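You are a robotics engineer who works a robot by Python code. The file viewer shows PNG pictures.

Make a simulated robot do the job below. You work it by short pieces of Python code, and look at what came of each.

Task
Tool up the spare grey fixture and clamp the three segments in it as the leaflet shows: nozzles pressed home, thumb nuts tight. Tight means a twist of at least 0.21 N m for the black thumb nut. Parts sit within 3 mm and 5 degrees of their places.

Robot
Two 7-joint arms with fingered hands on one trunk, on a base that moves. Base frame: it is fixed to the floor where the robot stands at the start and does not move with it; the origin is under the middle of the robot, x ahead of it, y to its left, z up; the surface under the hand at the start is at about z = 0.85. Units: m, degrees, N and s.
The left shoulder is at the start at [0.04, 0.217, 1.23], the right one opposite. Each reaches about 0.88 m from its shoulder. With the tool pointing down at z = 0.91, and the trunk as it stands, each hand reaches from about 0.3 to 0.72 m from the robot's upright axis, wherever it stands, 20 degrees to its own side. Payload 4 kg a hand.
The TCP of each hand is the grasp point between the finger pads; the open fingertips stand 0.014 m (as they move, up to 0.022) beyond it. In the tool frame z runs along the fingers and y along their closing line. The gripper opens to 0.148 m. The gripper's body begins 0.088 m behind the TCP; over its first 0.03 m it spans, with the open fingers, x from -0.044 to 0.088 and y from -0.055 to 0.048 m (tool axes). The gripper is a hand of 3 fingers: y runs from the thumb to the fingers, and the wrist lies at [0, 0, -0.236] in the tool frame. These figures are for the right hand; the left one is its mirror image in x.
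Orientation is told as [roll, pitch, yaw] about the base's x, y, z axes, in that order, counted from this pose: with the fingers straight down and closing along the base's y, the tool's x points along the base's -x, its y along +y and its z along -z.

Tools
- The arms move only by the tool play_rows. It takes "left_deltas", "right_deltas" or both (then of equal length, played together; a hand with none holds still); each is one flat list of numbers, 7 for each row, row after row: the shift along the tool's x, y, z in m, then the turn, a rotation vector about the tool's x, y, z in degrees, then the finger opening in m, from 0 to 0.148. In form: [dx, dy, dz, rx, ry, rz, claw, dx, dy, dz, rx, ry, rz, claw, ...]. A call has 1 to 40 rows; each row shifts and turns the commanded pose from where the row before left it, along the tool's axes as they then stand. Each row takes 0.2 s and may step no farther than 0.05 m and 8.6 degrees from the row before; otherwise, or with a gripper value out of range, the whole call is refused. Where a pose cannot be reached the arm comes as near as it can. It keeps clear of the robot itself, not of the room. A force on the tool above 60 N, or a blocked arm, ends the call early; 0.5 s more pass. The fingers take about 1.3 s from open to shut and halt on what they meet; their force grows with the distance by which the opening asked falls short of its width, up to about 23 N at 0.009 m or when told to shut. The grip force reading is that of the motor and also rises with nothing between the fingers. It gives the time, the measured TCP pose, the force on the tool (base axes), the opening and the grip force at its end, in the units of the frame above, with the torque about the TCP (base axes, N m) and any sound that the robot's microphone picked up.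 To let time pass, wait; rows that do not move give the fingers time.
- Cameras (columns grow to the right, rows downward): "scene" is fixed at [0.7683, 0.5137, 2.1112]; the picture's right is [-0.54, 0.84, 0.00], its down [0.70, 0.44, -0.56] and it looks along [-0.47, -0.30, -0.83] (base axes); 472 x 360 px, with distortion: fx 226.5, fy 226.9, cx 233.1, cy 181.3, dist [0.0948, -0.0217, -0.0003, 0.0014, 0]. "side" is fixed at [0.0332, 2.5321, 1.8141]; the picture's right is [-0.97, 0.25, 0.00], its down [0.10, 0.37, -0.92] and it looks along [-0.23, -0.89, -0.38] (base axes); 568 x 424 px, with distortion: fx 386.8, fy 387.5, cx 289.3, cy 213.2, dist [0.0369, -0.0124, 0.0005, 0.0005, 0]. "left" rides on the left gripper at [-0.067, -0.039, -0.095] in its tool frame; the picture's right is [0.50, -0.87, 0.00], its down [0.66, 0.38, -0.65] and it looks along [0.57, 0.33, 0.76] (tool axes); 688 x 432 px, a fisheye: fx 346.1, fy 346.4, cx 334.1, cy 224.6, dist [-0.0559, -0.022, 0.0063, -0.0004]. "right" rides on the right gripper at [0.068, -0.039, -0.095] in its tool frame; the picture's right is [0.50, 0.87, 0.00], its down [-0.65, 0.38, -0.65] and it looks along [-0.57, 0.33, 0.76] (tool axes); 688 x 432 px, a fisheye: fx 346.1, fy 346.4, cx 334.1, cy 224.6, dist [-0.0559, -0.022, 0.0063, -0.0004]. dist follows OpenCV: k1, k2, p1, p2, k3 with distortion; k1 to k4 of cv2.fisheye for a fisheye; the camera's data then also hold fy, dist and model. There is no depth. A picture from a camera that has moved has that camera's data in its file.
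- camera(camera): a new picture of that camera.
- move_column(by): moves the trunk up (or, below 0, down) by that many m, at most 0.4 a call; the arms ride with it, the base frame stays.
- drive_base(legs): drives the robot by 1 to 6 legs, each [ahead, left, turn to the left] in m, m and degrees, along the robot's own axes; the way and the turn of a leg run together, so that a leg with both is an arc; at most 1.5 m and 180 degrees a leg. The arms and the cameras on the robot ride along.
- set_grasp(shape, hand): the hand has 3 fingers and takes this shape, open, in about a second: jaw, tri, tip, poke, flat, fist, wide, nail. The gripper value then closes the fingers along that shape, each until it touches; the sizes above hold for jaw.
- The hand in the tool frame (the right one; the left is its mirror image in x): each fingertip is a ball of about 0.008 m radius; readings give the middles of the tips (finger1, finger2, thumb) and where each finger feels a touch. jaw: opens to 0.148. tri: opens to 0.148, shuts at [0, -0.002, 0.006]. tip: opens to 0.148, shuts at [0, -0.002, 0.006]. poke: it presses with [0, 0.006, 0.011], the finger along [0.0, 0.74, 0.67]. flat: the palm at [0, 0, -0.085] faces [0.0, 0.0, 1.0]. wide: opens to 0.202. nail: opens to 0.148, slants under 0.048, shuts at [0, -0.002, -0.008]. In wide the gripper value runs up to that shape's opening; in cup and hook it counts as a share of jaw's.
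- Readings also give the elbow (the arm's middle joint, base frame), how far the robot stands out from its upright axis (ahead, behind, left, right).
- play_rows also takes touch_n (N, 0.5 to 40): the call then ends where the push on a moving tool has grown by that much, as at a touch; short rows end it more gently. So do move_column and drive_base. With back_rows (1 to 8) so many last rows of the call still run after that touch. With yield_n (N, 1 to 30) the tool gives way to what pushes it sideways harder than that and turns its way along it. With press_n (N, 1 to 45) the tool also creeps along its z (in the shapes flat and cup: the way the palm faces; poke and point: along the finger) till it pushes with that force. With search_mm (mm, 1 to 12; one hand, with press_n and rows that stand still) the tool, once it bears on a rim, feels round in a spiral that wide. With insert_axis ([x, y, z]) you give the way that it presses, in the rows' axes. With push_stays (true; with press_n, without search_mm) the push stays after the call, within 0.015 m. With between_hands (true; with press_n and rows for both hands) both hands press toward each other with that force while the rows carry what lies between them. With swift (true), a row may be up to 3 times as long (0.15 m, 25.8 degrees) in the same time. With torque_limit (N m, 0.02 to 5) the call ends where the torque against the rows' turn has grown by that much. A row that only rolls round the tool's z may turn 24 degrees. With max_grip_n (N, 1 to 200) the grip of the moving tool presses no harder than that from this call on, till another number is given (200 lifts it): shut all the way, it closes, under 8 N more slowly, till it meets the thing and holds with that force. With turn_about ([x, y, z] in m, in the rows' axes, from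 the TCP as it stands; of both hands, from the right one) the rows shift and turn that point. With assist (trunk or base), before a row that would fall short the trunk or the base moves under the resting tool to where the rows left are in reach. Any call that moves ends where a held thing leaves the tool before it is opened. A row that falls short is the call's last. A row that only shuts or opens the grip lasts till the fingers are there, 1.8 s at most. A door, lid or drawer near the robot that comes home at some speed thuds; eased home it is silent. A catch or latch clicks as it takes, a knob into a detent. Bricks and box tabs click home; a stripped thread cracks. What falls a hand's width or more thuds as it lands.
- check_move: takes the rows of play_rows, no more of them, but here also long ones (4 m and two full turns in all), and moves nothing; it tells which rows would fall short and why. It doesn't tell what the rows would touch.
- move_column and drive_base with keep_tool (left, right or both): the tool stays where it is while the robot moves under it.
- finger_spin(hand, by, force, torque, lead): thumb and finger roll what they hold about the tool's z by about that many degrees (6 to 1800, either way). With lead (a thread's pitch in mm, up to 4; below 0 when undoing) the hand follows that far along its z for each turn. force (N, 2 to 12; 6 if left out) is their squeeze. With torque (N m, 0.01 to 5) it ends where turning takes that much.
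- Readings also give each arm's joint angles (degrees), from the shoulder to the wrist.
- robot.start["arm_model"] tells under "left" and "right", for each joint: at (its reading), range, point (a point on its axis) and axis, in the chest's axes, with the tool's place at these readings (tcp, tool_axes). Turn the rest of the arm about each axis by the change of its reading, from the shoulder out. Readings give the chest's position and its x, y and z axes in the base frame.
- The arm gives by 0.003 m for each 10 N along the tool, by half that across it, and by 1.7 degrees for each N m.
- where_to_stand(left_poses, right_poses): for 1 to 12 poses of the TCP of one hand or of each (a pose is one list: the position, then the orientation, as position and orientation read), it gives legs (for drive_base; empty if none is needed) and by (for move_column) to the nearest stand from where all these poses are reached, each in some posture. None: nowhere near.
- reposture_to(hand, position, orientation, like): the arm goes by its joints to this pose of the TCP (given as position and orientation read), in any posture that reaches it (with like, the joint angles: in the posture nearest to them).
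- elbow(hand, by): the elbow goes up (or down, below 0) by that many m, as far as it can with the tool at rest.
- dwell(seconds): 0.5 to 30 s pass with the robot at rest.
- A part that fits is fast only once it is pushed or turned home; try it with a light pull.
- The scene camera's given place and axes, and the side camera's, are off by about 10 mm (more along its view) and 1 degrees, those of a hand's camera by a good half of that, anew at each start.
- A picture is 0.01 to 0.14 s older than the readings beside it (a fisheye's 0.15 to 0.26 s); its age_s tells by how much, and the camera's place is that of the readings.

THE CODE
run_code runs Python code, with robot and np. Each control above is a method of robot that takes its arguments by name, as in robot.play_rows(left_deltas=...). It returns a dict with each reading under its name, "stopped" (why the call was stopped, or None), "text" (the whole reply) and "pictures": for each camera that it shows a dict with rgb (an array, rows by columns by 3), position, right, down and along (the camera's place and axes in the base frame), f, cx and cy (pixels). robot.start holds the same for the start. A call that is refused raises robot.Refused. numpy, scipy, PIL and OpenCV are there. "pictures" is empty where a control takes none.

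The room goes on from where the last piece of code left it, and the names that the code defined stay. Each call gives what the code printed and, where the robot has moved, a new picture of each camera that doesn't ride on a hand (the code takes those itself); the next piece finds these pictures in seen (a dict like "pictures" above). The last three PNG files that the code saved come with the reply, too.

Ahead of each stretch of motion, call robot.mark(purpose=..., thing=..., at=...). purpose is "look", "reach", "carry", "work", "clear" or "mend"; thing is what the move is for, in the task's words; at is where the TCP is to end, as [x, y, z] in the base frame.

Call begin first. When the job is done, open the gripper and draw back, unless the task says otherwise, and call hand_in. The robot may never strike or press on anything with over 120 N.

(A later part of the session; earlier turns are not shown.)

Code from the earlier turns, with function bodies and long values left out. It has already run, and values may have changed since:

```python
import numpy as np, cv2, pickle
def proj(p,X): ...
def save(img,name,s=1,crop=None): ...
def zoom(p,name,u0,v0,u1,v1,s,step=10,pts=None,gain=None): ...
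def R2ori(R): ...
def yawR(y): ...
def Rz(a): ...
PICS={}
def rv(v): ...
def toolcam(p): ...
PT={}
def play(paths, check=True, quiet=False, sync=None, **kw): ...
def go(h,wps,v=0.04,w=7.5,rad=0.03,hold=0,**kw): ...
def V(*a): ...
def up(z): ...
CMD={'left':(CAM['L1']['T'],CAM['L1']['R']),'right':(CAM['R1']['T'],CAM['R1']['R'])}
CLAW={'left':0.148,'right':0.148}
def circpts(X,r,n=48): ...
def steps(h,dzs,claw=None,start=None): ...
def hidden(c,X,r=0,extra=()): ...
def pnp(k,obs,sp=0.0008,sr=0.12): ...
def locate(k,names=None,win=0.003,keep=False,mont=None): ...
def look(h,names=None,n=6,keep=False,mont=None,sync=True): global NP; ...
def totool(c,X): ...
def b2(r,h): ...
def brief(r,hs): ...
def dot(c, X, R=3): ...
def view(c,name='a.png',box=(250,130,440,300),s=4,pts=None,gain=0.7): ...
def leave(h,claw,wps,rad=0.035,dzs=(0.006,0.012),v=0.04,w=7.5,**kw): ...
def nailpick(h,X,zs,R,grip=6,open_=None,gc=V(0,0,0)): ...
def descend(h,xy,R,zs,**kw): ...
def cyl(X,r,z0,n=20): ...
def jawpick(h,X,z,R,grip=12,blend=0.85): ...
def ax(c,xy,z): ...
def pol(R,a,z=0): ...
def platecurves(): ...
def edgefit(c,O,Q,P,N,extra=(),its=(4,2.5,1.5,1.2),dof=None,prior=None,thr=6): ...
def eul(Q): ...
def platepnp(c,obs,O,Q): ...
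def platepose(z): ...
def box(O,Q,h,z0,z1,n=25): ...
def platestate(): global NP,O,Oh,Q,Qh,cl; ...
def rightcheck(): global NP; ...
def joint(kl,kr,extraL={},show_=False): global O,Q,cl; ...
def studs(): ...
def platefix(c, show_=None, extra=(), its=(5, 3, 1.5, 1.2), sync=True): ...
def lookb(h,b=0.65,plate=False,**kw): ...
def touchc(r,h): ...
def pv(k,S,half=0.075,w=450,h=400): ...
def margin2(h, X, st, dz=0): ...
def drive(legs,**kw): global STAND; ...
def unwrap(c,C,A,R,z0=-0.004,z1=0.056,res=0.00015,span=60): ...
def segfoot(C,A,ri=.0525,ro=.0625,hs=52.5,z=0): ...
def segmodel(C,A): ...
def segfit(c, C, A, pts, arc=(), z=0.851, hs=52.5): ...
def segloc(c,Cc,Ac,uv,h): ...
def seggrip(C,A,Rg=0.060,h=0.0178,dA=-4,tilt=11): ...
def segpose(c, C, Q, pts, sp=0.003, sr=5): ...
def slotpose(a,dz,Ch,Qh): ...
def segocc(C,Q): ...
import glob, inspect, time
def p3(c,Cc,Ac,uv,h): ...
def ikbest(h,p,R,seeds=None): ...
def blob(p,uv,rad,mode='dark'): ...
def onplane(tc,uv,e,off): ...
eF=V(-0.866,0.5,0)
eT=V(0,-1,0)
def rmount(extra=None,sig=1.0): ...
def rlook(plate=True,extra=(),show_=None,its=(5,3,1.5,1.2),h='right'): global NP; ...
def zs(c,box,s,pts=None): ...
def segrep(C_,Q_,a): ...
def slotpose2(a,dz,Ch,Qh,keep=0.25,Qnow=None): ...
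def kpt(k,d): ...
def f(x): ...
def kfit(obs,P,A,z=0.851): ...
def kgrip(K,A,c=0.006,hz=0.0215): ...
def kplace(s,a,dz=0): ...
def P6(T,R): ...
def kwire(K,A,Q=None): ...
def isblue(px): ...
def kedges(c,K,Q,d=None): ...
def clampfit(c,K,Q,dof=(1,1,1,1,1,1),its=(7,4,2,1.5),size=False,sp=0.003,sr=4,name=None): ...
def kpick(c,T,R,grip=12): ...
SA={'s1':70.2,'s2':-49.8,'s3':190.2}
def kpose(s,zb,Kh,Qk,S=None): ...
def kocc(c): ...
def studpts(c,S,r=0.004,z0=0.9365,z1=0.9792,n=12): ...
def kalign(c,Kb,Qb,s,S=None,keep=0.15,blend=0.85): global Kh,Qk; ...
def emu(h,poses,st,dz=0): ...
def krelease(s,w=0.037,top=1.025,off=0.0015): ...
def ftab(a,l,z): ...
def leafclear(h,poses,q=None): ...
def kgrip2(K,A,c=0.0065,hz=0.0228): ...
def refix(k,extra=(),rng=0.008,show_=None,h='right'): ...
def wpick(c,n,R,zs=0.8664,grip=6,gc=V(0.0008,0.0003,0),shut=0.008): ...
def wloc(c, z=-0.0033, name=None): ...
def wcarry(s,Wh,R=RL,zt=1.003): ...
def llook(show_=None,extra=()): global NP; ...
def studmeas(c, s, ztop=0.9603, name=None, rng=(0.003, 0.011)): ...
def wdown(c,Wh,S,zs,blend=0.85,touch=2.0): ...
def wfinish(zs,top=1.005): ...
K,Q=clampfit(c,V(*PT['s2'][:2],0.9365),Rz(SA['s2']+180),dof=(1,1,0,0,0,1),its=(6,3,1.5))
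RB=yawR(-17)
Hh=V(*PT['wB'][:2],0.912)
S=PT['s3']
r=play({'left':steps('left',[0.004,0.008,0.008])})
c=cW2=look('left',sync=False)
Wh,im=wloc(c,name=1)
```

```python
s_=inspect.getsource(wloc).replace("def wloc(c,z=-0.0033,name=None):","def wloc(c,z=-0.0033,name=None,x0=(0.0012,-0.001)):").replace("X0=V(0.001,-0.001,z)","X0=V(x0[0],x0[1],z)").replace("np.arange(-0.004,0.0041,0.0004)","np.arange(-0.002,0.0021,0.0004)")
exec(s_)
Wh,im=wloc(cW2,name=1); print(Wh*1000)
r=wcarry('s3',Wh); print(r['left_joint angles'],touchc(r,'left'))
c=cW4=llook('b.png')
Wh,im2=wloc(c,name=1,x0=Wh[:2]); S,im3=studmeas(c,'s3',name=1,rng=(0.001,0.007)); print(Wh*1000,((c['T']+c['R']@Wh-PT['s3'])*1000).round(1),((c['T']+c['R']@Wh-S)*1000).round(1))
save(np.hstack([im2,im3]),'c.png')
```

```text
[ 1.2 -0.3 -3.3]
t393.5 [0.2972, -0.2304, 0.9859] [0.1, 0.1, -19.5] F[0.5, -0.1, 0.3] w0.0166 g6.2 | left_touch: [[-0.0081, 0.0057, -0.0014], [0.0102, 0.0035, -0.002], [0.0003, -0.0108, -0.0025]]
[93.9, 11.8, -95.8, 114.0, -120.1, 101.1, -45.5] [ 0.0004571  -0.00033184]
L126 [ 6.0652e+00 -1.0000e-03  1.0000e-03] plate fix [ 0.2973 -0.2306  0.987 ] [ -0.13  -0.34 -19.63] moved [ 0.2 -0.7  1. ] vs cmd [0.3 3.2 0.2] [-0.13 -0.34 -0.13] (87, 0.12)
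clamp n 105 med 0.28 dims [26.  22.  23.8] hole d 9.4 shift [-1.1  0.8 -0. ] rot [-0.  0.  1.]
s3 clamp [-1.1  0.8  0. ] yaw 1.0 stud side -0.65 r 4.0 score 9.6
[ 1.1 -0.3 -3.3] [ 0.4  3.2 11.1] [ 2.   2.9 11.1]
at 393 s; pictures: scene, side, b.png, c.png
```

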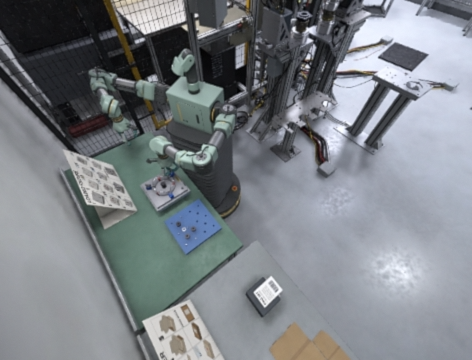

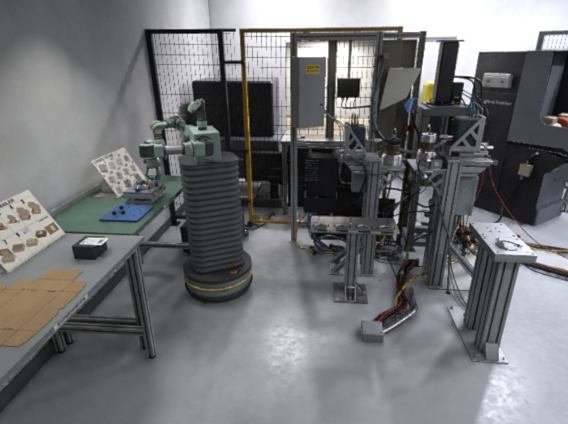

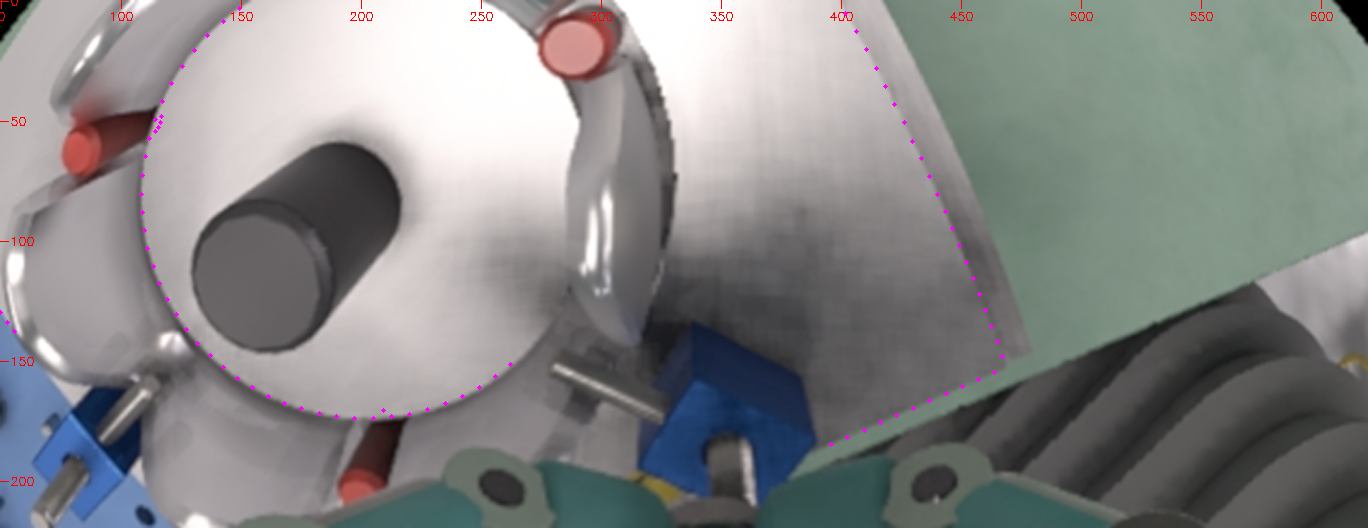

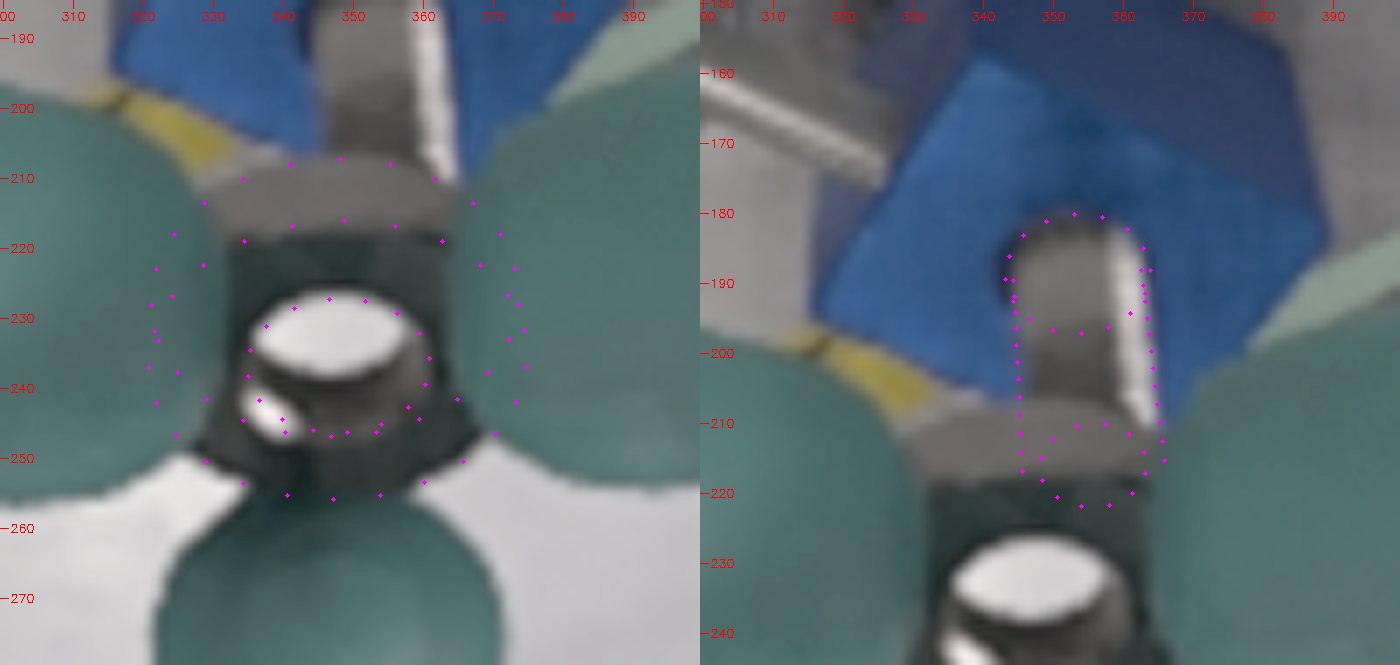

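```python
r=wdown(cW4,Wh,S,(0.9855,0.984,0.9832),blend=0.75)
c=cW5=llook()
Wh,im2=wloc(c,name=1,x0=Wh[:2]); S,im3=studmeas(c,'s3',name=1,rng=(0.001,0.007)); print(Wh*1000,((c['T']+c['R']@Wh-S)*1000).round(1))
save(np.hstack([im2,im3]),'c.png')
```

```text
t394.5 [0.2957, -0.2343, 0.9814] [0.0, 0.1, -19.5] F[0.3, 0.4, -0.7] w0.0166 g5.9 | left_touch: [[-0.0077, 0.0055, -0.0022], [0.0105, 0.0042, -0.0018], [-0.0001, -0.0106, -0.0017]]
L127 [6.3791 0.     0.    ] plate fix [ 0.2954 -0.2339  0.9831] [ -0.26  -0.4  -19.65] moved [-0.1  0.3  0.8] vs cmd [-0.1  2.2  0. ] [-0.26 -0.4  -0.15] (87, 0.1)
clamp n 97 med 0.26 dims [26.  22.  23.8] hole d 9.4 shift [-1.1  0.8 -0. ] rot [0.  0.  1.5]
s3 clamp [-1.1  0.8  0. ] yaw 1.5 stud side -0.55 r 4.0 score 9.7
[ 1.1 -0.3 -3.3] [-0.  -0.4  7.2]
at 394 s; pictures: scene, side, c.png
```

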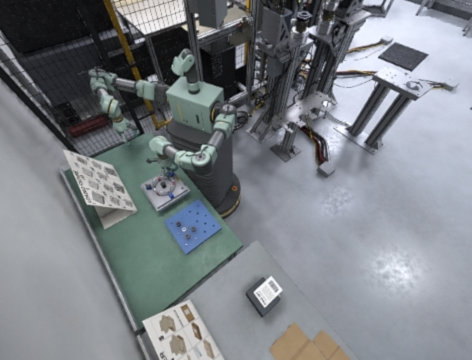

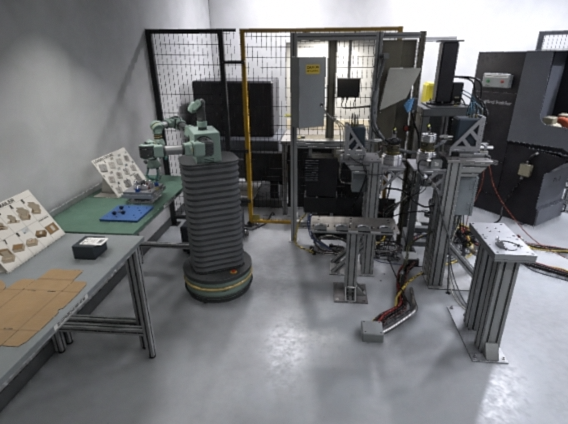

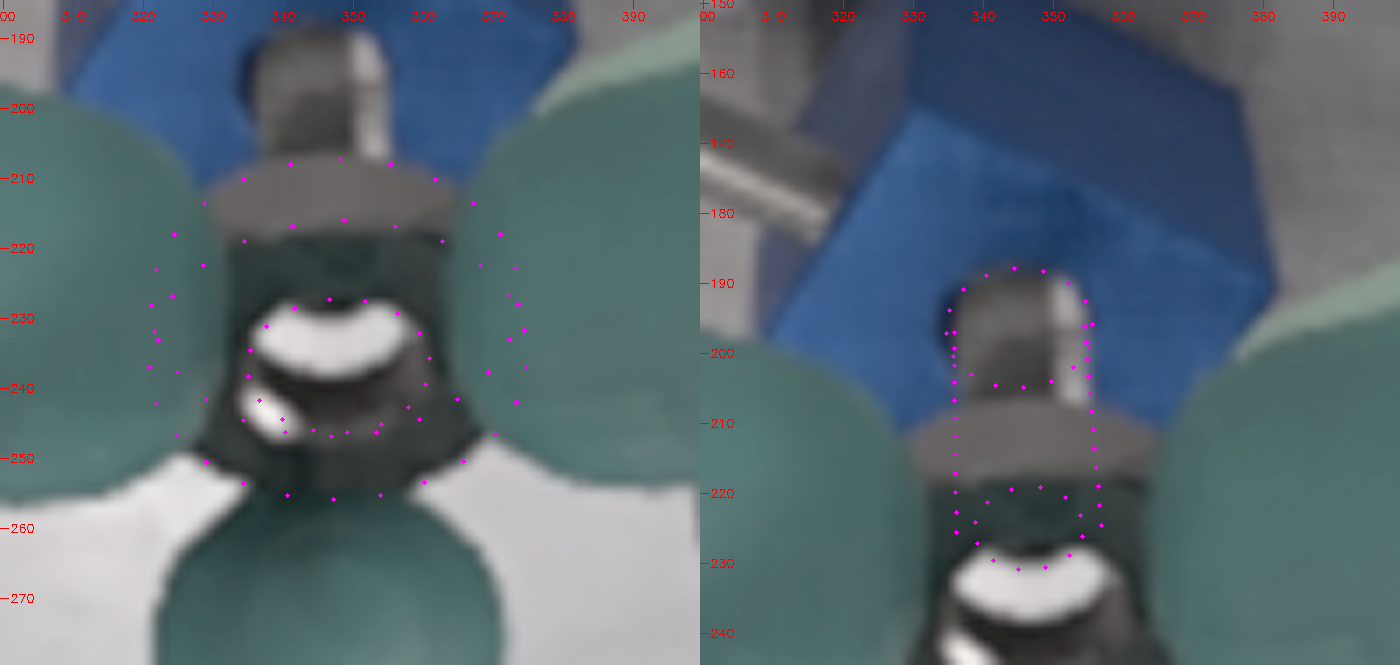

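```python
def wlower(c,Wh,S,blend=0.6):
    r=wdown(c,Wh,S,(0.9815,0.980,0.978,0.975,0.971,0.967,0.9645,0.963,0.9617),blend=blend,touch=2.5); return r
def wrelease(top=1.005):
    p0,R=CMD['left']; robot.mark(purpose='clear',thing='washer',at=[float(p0[0]),float(p0[1]),top])
    rows=[(p0+up(z),R) for z in (0.0003,0.0006,0.003,0.011,0.024)]+[(V(p0[0],p0[1],top-0.006),R),(V(p0[0],p0[1],top),R)]
    return play({'left':(rows,[0.024,0.026,0.026,0.026,0.026,0.026,0.026])})
def wcheck(s,name='c.png'):
    c=llook(); K,Q=clampfit(c,V(*PT[s][:2],0.9365),Rz(SA[s]+180),dof=(1,1,0,0,0,1),its=(6,3,1.5)); print((K-PT[s])*1000,'yaw err %.1f'%((eul(Q)[2]-SA[s]-180+180)%360-180))
    zoom(c,name,280,110,420,240,7,10,proj(c,np.vstack([circpts(V(K[0],K[1],0.9653),0.01,24),circpts(V(K[0],K[1],0.9792),0.003,10)])),0.6); return c
r=wlower(cW5,Wh,S)
if r['left_position'][2]<0.966:
    r=wrelease(); c=wcheck('s3')
else:
    c=llook(); zoom(c,'c.png',290,160,410,290,7,10,None,0.6)
```

```text
t396.7 [0.2952, -0.2347, 0.9646] [0.1, 0.1, -19.5] F[0.3, 0.6, 1.6] w0.0168 g5.9 STOP stopped in row 9 (left hand): the force on the tool changed by as much as was asked; the commanded pose now li | left_touch: [[-0.0095, 0.0053, -0.002], [0.0103, 0.0046, -0.0019], [-0.0012, -0.0106, -0.0021]]
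t399.2 [0.2941, -0.2351, 1.0043] [0.1, 0.1, -19.5] F[-0.5, 0.4, 0.2] w0.0255 g0.0
L128 [5.8983e+00 0.0000e+00 1.0000e-03] plate fix [ 0.2944 -0.2349  1.0028] [ -0.03  -0.24 -19.67] moved [-0.4  0.5 -1.7] vs cmd [-0.8 -0.2 -2.2] [-0.13 -0.34 -0.17] (110, 0.1)
clamp n 69 med 0.26 dims [26.  22.  23.8] hole d 14.3 shift [-1.   0.7 -0. ] rot [-0. -0.  1.]
[ -1.01012438   0.66034255 -42.71630829] yaw err 1.0
at 399 s; pictures: scene, side, c.png
```

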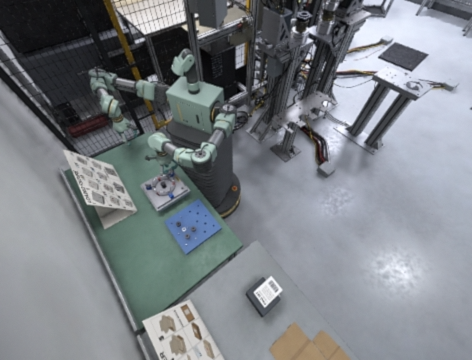

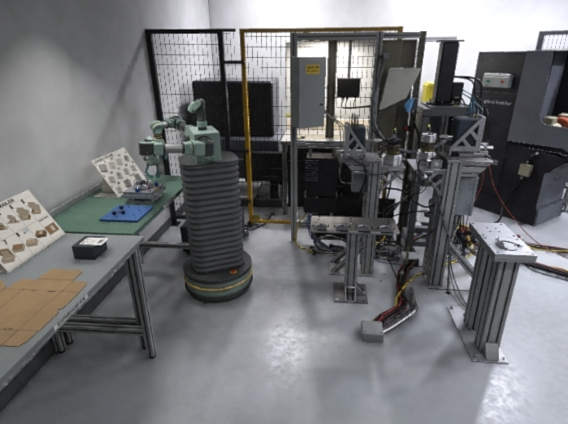

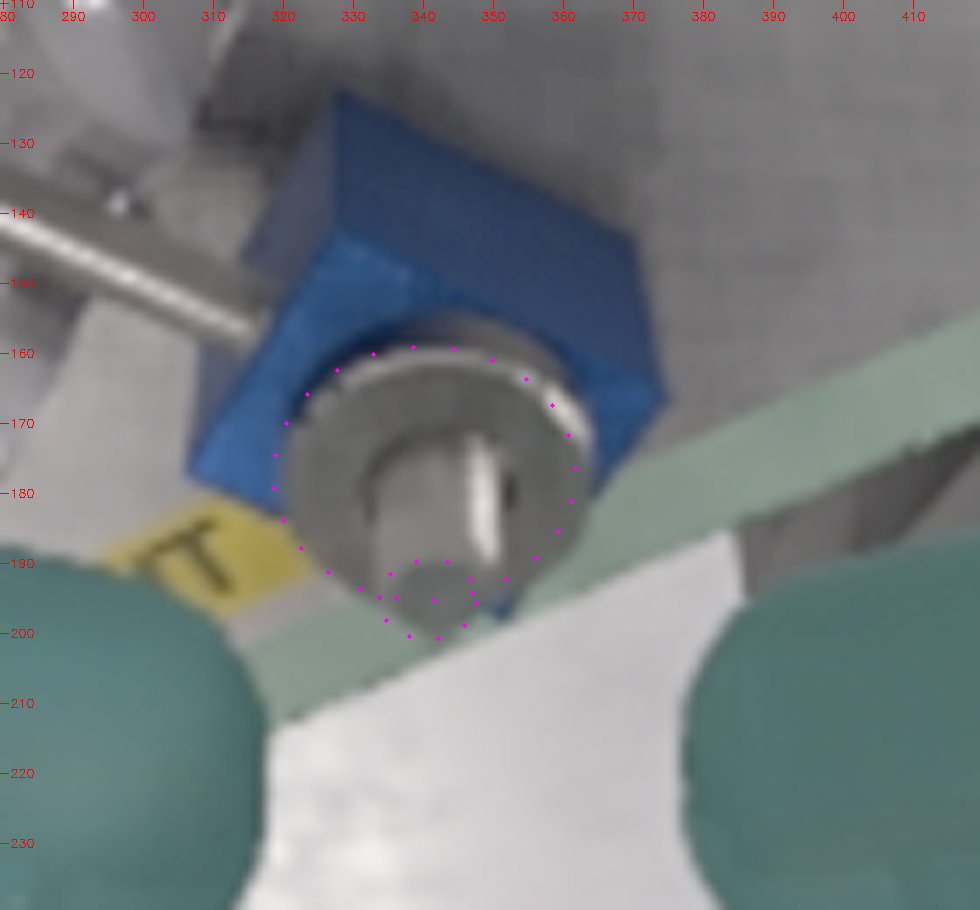

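```python
p=PICS['L128']; tl=toolcam(p)
d1=blob(p,(243,195),13)[0]; d2=blob(p,(153,237),18)[0]; d3=blob(p,(451,194),13)[0]; print(d1,d2,d3,p['st']['left_fingertips'])
J=[onplane(tl,d1,eF,0.0105),onplane(tl,d2,eF,0.012),onplane(tl,d3,eT,0.0105)]; print([(round(j@e*1000,1),round(j[2]*1000,1)) for j,e in zip(J,(eF,eF,eT))])
rj,zj=J[0]@eF,J[0][2]; rm,zm=J[1]@eF,J[1][2]
def nailclear(X,psi,rho=0.021,obs=None,zs=0.8655):
    out={}
    for n in obs:
        P=PT[n]; rr=0.0132 if n[0]=='N' else 0.0025; m=1
        for a in (30,150,270):
            for (r0,z0),(r1,z1),rad in (((rho,0.0085),(rj,-zj),0.0102),((rj,-zj),(rm,-zm),0.0115)):
                for t in np.linspace(0,1,12):
                    C=V(X[0],X[1],zs)+pol(r0+t*(r1-r0),a+psi,z0+t*(z1-z0)); dh=max(0,np.hypot(*(C-P)[:2])-rr); dv=max(0,C[2]-P[2]); m=min(m,np.hypot(dh,dv)-rad)
        out[n]=round(m*1000,1)
    return out
for psi in range(-75,-44,3): print(psi,nailclear(PT['wA'],psi,obs=('N1','N2','N3','pg2','pg3')))
```

```text
[243.34469604 196.24259949] [154.94215393 237.32841492] [452.61538696 194.73927307] [[-0.0178, 0.0094, -0.0075], [0.0178, 0.0108, -0.0077], [-0.0004, -0.0208, -0.0079]]
[(np.float64(41.0), np.float64(-19.1)), (np.float64(57.8), np.float64(-47.1)), (np.float64(41.2), np.float64(-18.3))]
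-75 {'N1': np.float64(-11.1), 'N2': np.float64(14.5), 'N3': np.float64(11.6), 'pg2': np.float64(6.2), 'pg3': np.float64(4.8)}
-72 {'N1': np.float64(-9.3), 'N2': np.float64(12.4), 'N3': np.float64(12.9), 'pg2': np.float64(4.8), 'pg3': np.float64(5.9)}
-69 {'N1': np.float64(-7.5), 'N2': np.float64(10.3), 'N3': np.float64(14.1), 'pg2': np.float64(3.2), 'pg3': np.float64(6.9)}
-66 {'N1': np.float64(-5.5), 'N2': np.float64(8.1), 'N3': np.float64(13.3), 'pg2': np.float64(1.7), 'pg3': np.float64(8.0)}
-63 {'N1': np.float64(-3.4), 'N2': np.float64(5.9), 'N3': np.float64(12.0), 'pg2': np.float64(0.2), 'pg3': np.float64(9.1)}
-60 {'N1': np.float64(-1.3), 'N2': np.float64(3.7), 'N3': np.float64(10.6), 'pg2': np.float64(-1.3), 'pg3': np.float64(10.1)}
-57 {'N1': np.float64(0.9), 'N2': np.float64(1.6), 'N3': np.float64(9.2), 'pg2': np.float64(-2.7), 'pg3': np.float64(9.9)}
-54 {'N1': np.float64(3.0), 'N2': np.float64(-0.6), 'N3': np.float64(7.6), 'pg2': np.float64(-4.0), 'pg3': np.float64(8.8)}
-51 {'N1': np.float64(5.1), 'N2': np.float64(-2.6), 'N3': np.float64(6.0), 'pg2': np.float64(-5.0), 'pg3': np.float64(7.8)}
-48 {'N1': np.float64(7.3), 'N2': np.float64(-4.6), 'N3': np.float64(3.9), 'pg2': np.float64(-5.7), 'pg3': np.float64(6.7)}
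-45 {'N1': np.float64(9.4), 'N2': np.float64(-6.4), 'N3': np.float64(1.8), 'pg2': np.float64(-6.0), 'pg3': np.float64(5.7)}
at 399 s; pictures: none, as the robot has not moved
```

```python
RA=yawR(-60); offA=pol(0.002,205); print(nailclear(PT['wA']+offA,-60,obs=('N1','N2','N3','pg2','pg3')))
Hh=V(*PT['wA'][:2],0.912)+offA; p0=CMD['left'][0]; d=(p0-Hh)*[1,1,0]; d/=np.linalg.norm(d)
robot.mark(purpose='reach',thing='washer 3',at=[float(Hh[0]),float(Hh[1]),0.8665])
r=go('left',[(V(Hh[0],Hh[1],1.005)+0.03*d,RA,0.026),(Hh,RA,0.026)],v=0.04,rad=0.06); print(r['left_joint angles'])
c=look('left',sync=False,mont='b.png'); print(((c['T']-CMD['left'][0])*1000).round(1))
zoom(c,'a.png',100,0,600,300,2.4,50,proj(c,[PT[n] for n in PT if n.startswith(('w','N','pg'))]),0.8)
```

```text
{'N1': np.float64(0.6), 'N2': np.float64(2.1), 'N3': np.float64(10.8), 'pg2': np.float64(0.4), 'pg3': np.float64(8.9)}
t402.1 [0.5159, 0.0221, 0.9123] [-0.2, 0.0, -60.3] F[0.0, -0.9, 0.1] w0.0255 g0.1
[90.5, 23.9, -109.6, 59.9, -105.0, 87.5, -148.1]
L129 tool [0.5139 0.0217 0.9145] [-3.100e-01  4.000e-02 -6.021e+01] d [-1.8 -0.8  1.4] used wA N2 N3 rms 0.26 bad []
[-0.1 -3.   2.5]
at 402 s; pictures: scene, side, b.png, a.png
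```

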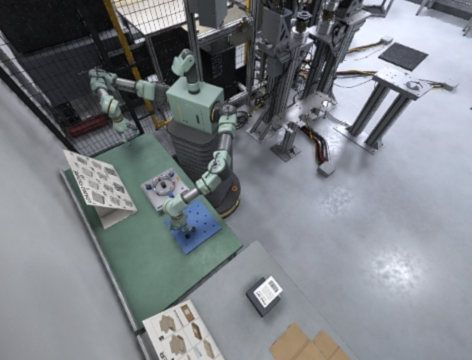

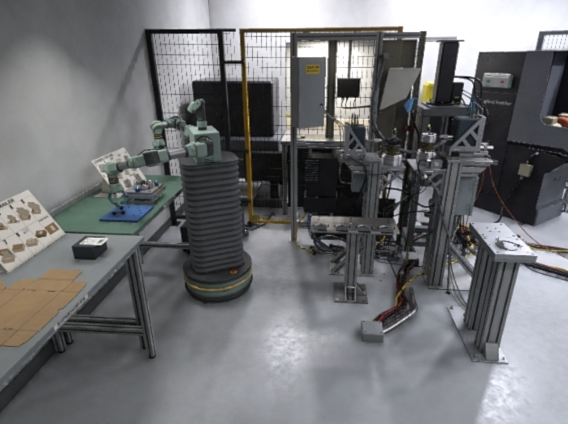

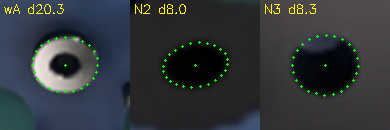

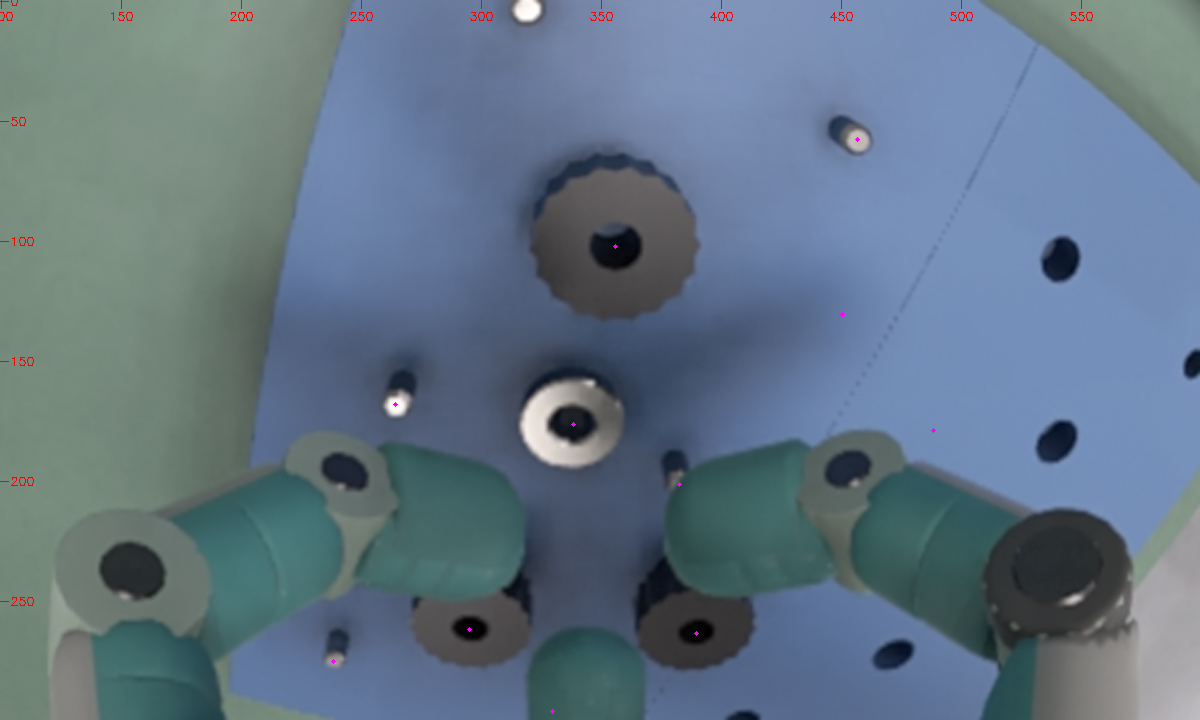

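```python
tA=PT['wA']+offA-RA@V(0.001,0,0); p0=CMD['left'][0]; CMD['left']=(p0+0.7*(c['T']-p0),RA)
r=play({'left':([(V(tA[0],tA[1],z),RA) for z in (0.908,0.898,0.890,0.887)],[0.026]*4)})
c=look('left',sync=False); print(((c['T']-CMD['left'][0])*1000).round(1),nailclear(c['T']+RA@V(0.001,0,0),R2ori(c['R'])[2],obs=('N1','N2','N3','pg2','pg3')))
zoom(c,'a.png',200,100,500,340,4,20,proj(c,[PT[n] for n in PT if n.startswith(('wA','N','pg'))]),0.8)
```

```text
t403.1 [0.5154, 0.0256, 0.8851] [-0.1, 0.0, -60.4] F[0.1, -1.5, 0.1] w0.0255 g0.0
L130 tool [0.5153 0.0248 0.8866] [-1.800e-01  5.000e-02 -6.024e+01] d [-1.  -0.7  1.9] used N1 N2 N3 rms 0.13 bad []
[ 0.8  1.  -0.4] {'N1': np.float64(-0.4), 'N2': np.float64(2.8), 'N3': np.float64(11.4), 'pg2': np.float64(-0.6), 'pg3': np.float64(9.8)}
at 403 s; pictures: scene, side, a.png
```

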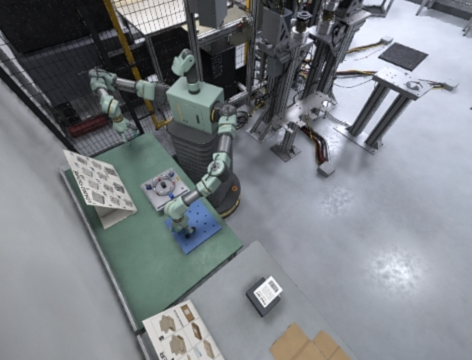

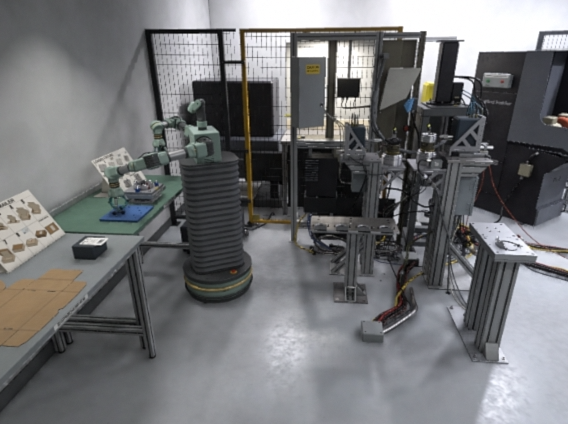

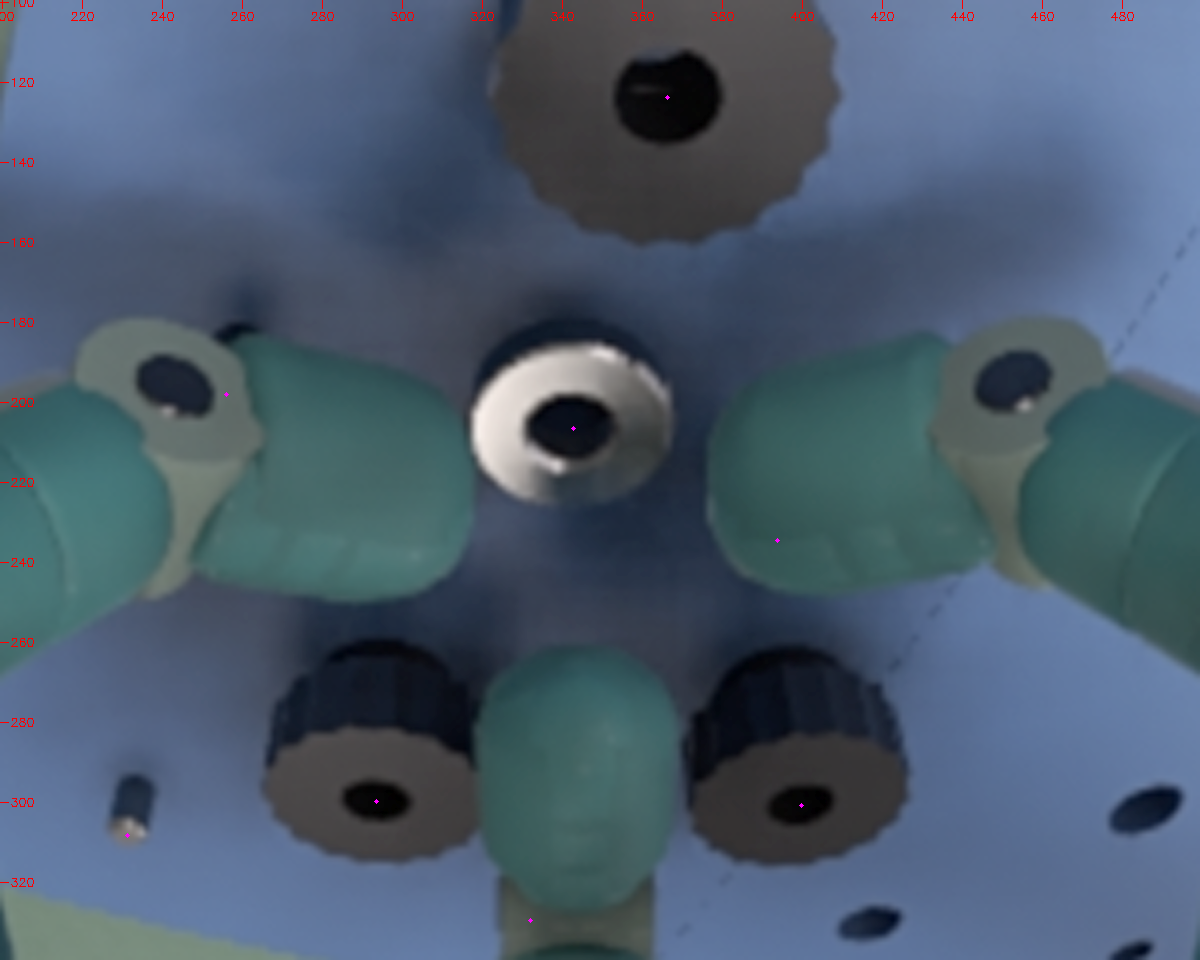

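```python
gcA=V(0.001,0,0)-RA.T@offA
r=wpick(c,'wA',RA,gc=gcA)
S=PT['s1']; robot.mark(purpose='carry',thing='washer 3',at=[float(S[0]),float(S[1]),0.962])
assert touchc(r,'left') is not None and r['left_position'][2]<0.8675
r=play({'left':steps('left',[0.004,0.008,0.008,0.006])}); print(r['left_fingertips'],touchc(r,'left'))
c=cW2=look('left',sync=False); print(((c['T']-CMD['left'][0])*1000).round(1))
Wh,im=wloc(c,name=1,x0=touchc(r,'left')+[0.001,0.0002]); print(Wh*1000); save(im,'a.png')
zoom(c,'b.png',200,60,500,340,3,20,proj(c,[PT[n] for n in PT if n.startswith(('N','pg'))]),0.8)
```

```text
t404.3 [0.5155, 0.0247, 0.8656] [-0.1, 0.0, -60.3] F[0.0, 0.3, -0.4] w0.0255 g0.1
t405.4 [0.5164, 0.0243, 0.8647] [-0.1, -0.1, -60.3] F[-0.03, -0.27, 2.42] w0.0264 g0.1 | left_touch: [[-0.016, 0.0104, -0.0016], [0.016, 0.0088, -0.0018], [0.0004, -0.0203, -0.0017]]
t406.4 [0.5167, 0.0247, 0.8645] [-0.1, 0.0, -60.3] F[0.31, -0.17, 3.7] w0.0181 g5.4 | left_touch: [[-0.0086, 0.0053, -0.0069], [0.0084, 0.0052, -0.0067], [-0.0002, -0.01, -0.0068]]
[[-0.0138, 0.0083, -0.0086], [0.0141, 0.0072, -0.0094], [-0.0001, -0.0162, -0.0093]]
t407.7 [0.5138, 0.0239, 0.8899] [-0.1, 0.0, -60.3] F[0.3, -0.8, 0.4] w0.0172 g6.2 | left_touch: [[-0.0087, 0.0036, -0.0018], [0.0087, 0.0048, -0.0017], [0.0013, -0.0111, -0.0017]]
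[[-0.0129, 0.0068, -0.0089], [0.0141, 0.0072, -0.0094], [-0.0001, -0.0162, -0.0093]] [ 0.0003579  -0.00098952]
L131 tool [0.5139 0.0231 0.8885] [ -0.17  -0.07 -60.17] d [-0.9 -0.4 -2.3] used N1 N2 N3 rms 0.12 bad []
[-0.7 -0.7 -2. ]
[ 1.35789827  0.11047502 -3.3       ]
at 408 s; pictures: scene, side, a.png, b.png
```

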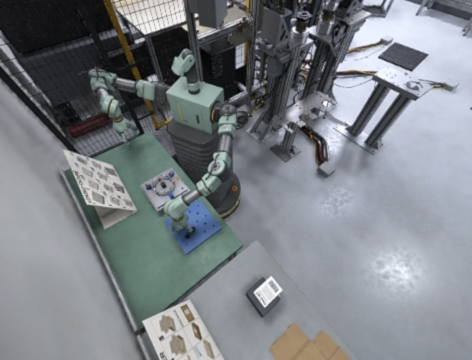

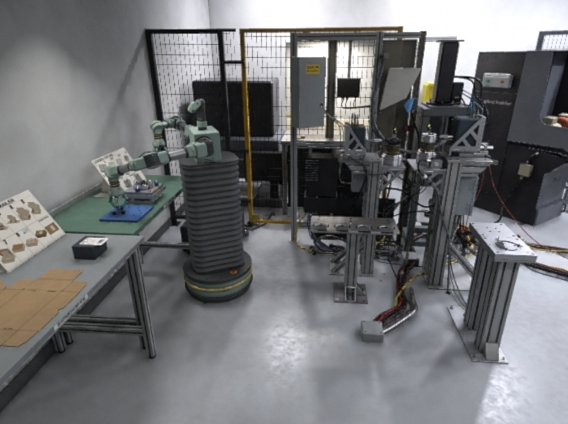

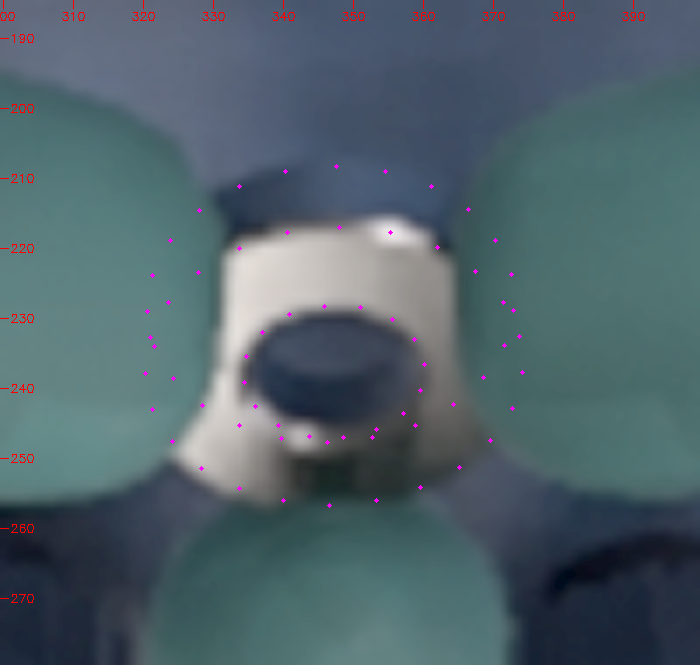

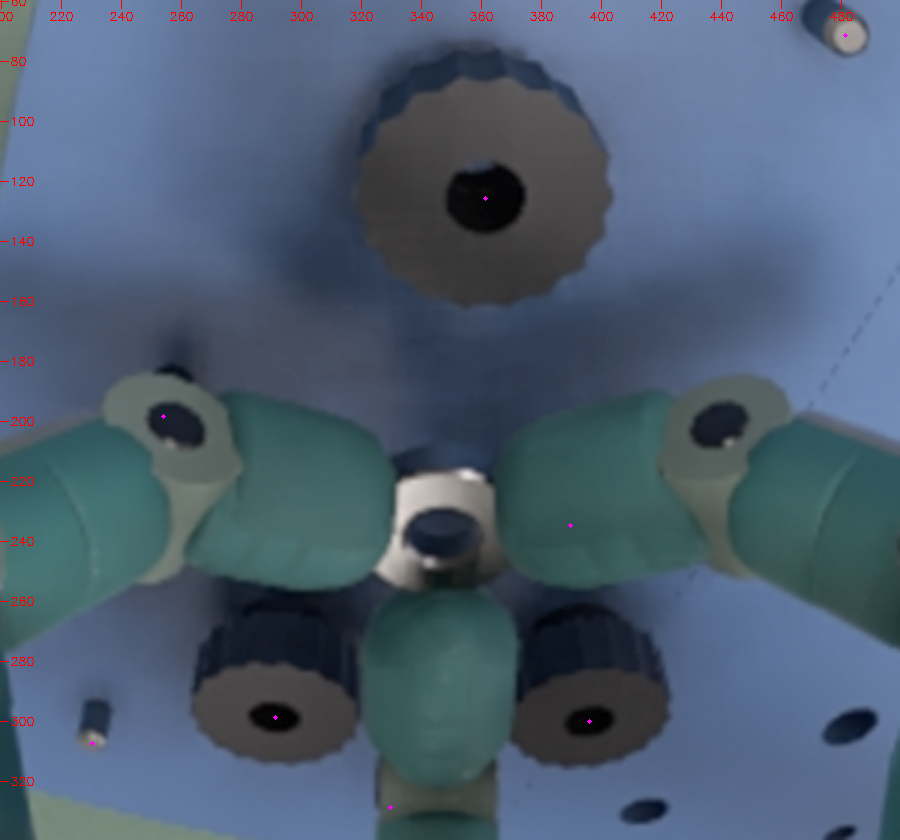

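```python
r=wcarry('s1',Wh); print(r['left_joint angles'],touchc(r,'left'))
c=cW4=llook('b.png')
Wh,im2=wloc(c,name=1,x0=Wh[:2]); S,im3=studmeas(c,'s1',name=1,rng=(0.001,0.007)); print(Wh*1000,((c['T']+c['R']@Wh-PT['s1'])*1000).round(1),((c['T']+c['R']@Wh-S)*1000).round(1))
save(np.hstack([im2,im3]),'c.png')
```

```text
t410.3 [0.4117, -0.138, 0.9887] [-0.3, -0.3, -19.5] F[-0.1, 0.5, -0.4] w0.0172 g6.1 | left_touch: [[-0.0094, 0.0036, -0.002], [0.0093, 0.0044, -0.0023], [0.0012, -0.0118, -0.0013]]
[97.9, 20.9, -102.9, 95.1, -112.0, 94.4, -71.7] [ 0.00017077 -0.00116038]
L132 [ 5.554e+00  1.000e-03 -1.000e-03] plate fix [ 0.4113 -0.1373  0.9891] [ -0.22  -0.14 -19.51] moved [-0.5  0.4  0.8] vs cmd [-0.3 -0.2  2.3] [-0.22 -0.14 -0.01] (99, 0.11)
clamp n 96 med 0.21 dims [26.  22.  23.8] hole d 9.3 shift [-0.1  0.3  0. ] rot [ 0.   0.  -0.3]
s1 clamp [-0.1  0.3  0. ] yaw -0.3 stud side -0.55 r 4.0 score 9.9
[ 1.35789827 -0.08952498 -3.3       ] [-0.4 -0.4 13.2] [ 0.1 -0.3 13.2]
at 410 s; pictures: scene, side, b.png, c.png
```

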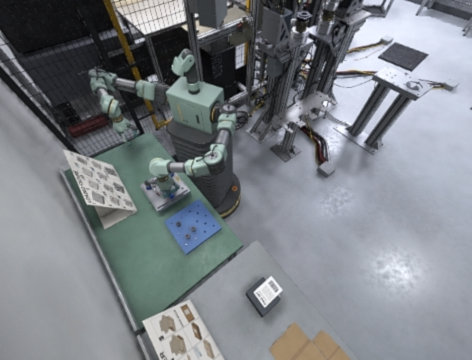

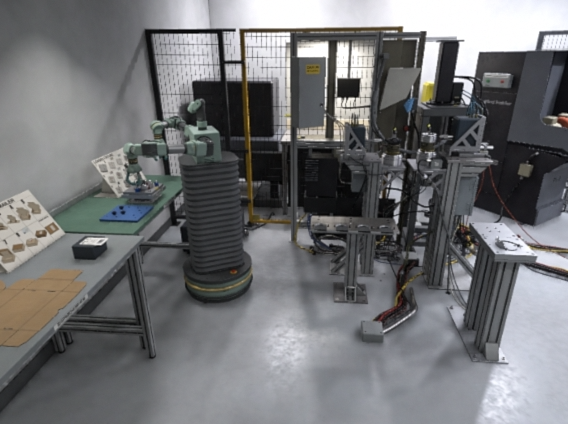

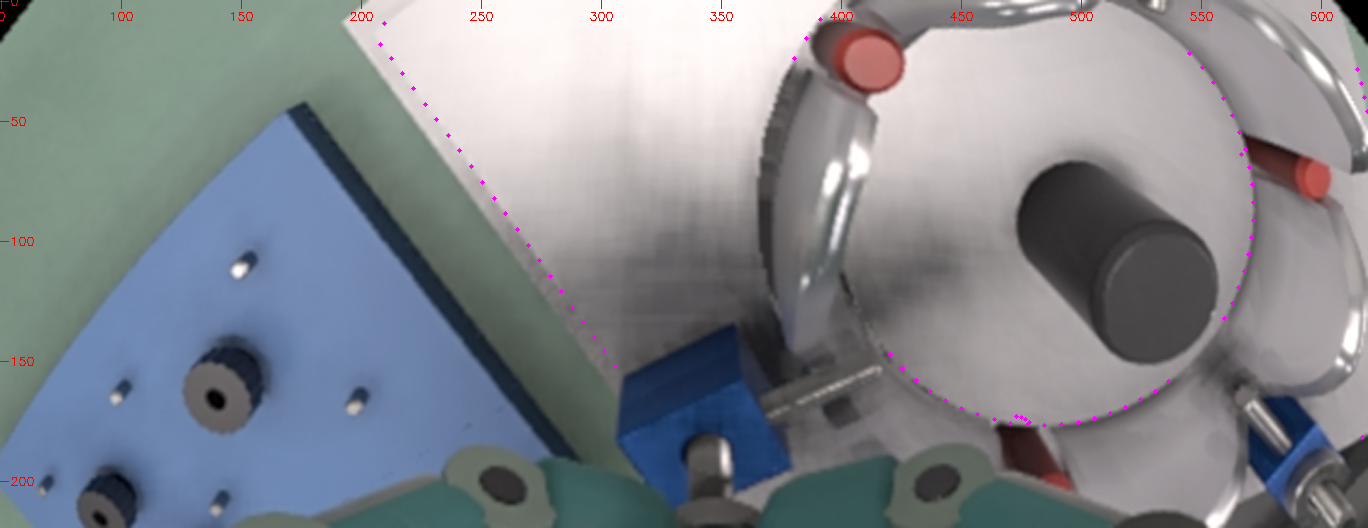

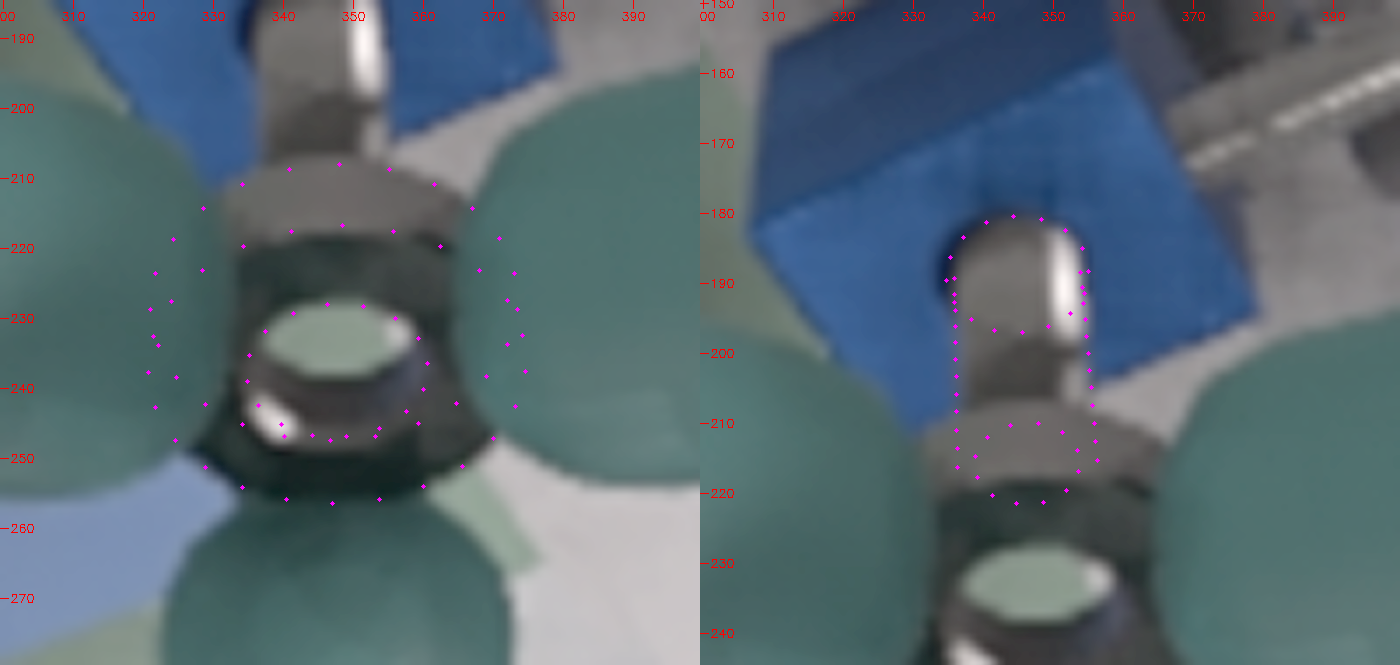

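```python
r=wdown(cW4,Wh,S,(0.986,0.983,0.9815,0.980,0.978,0.975,0.971,0.967,0.9645,0.963,0.9617),blend=0.6,touch=2.5)
if r['left_position'][2]<0.9665:
    r=wrelease(); c=wcheck('s1')
else:
    c=llook(); zoom(c,'c.png',290,160,410,290,7,10,None,0.6)
```

```text
t413.1 [0.4118, -0.1372, 0.9634] [-0.3, -0.3, -19.6] F[0.1, 0.2, 2.3] w0.017 g5.5 STOP stopped in row 11 (left hand): the force on the tool changed by as much as was asked; the commanded pose now l | left_touch: [[-0.0083, 0.0038, -0.0025], [0.0089, 0.004, -0.0017], [0.0012, -0.0111, -0.002]]
t415.8 [0.4126, -0.1362, 1.0073] [-0.3, -0.3, -19.6] F[0.3, -0.3, 0.0] w0.0251 g0.0
L133 [5.7109e+00 0.0000e+00 1.0000e-03] plate fix [ 0.4129 -0.1373  1.0064] [ -0.36  -0.23 -19.63] moved [-0.4 -0.7 -1. ] vs cmd [ 1.1 -0.1  1.4] [-0.06  0.07 -0.03] (110, 0.14)
clamp n 77 med 0.19 dims [26.  22.  23.8] hole d 16.3 shift [-0.1  0.3 -0. ] rot [ 0.   0.  -0.6]
[ -0.11590952   0.2996028  -42.72898652] yaw err -0.6
at 416 s; pictures: scene, side, c.png
```

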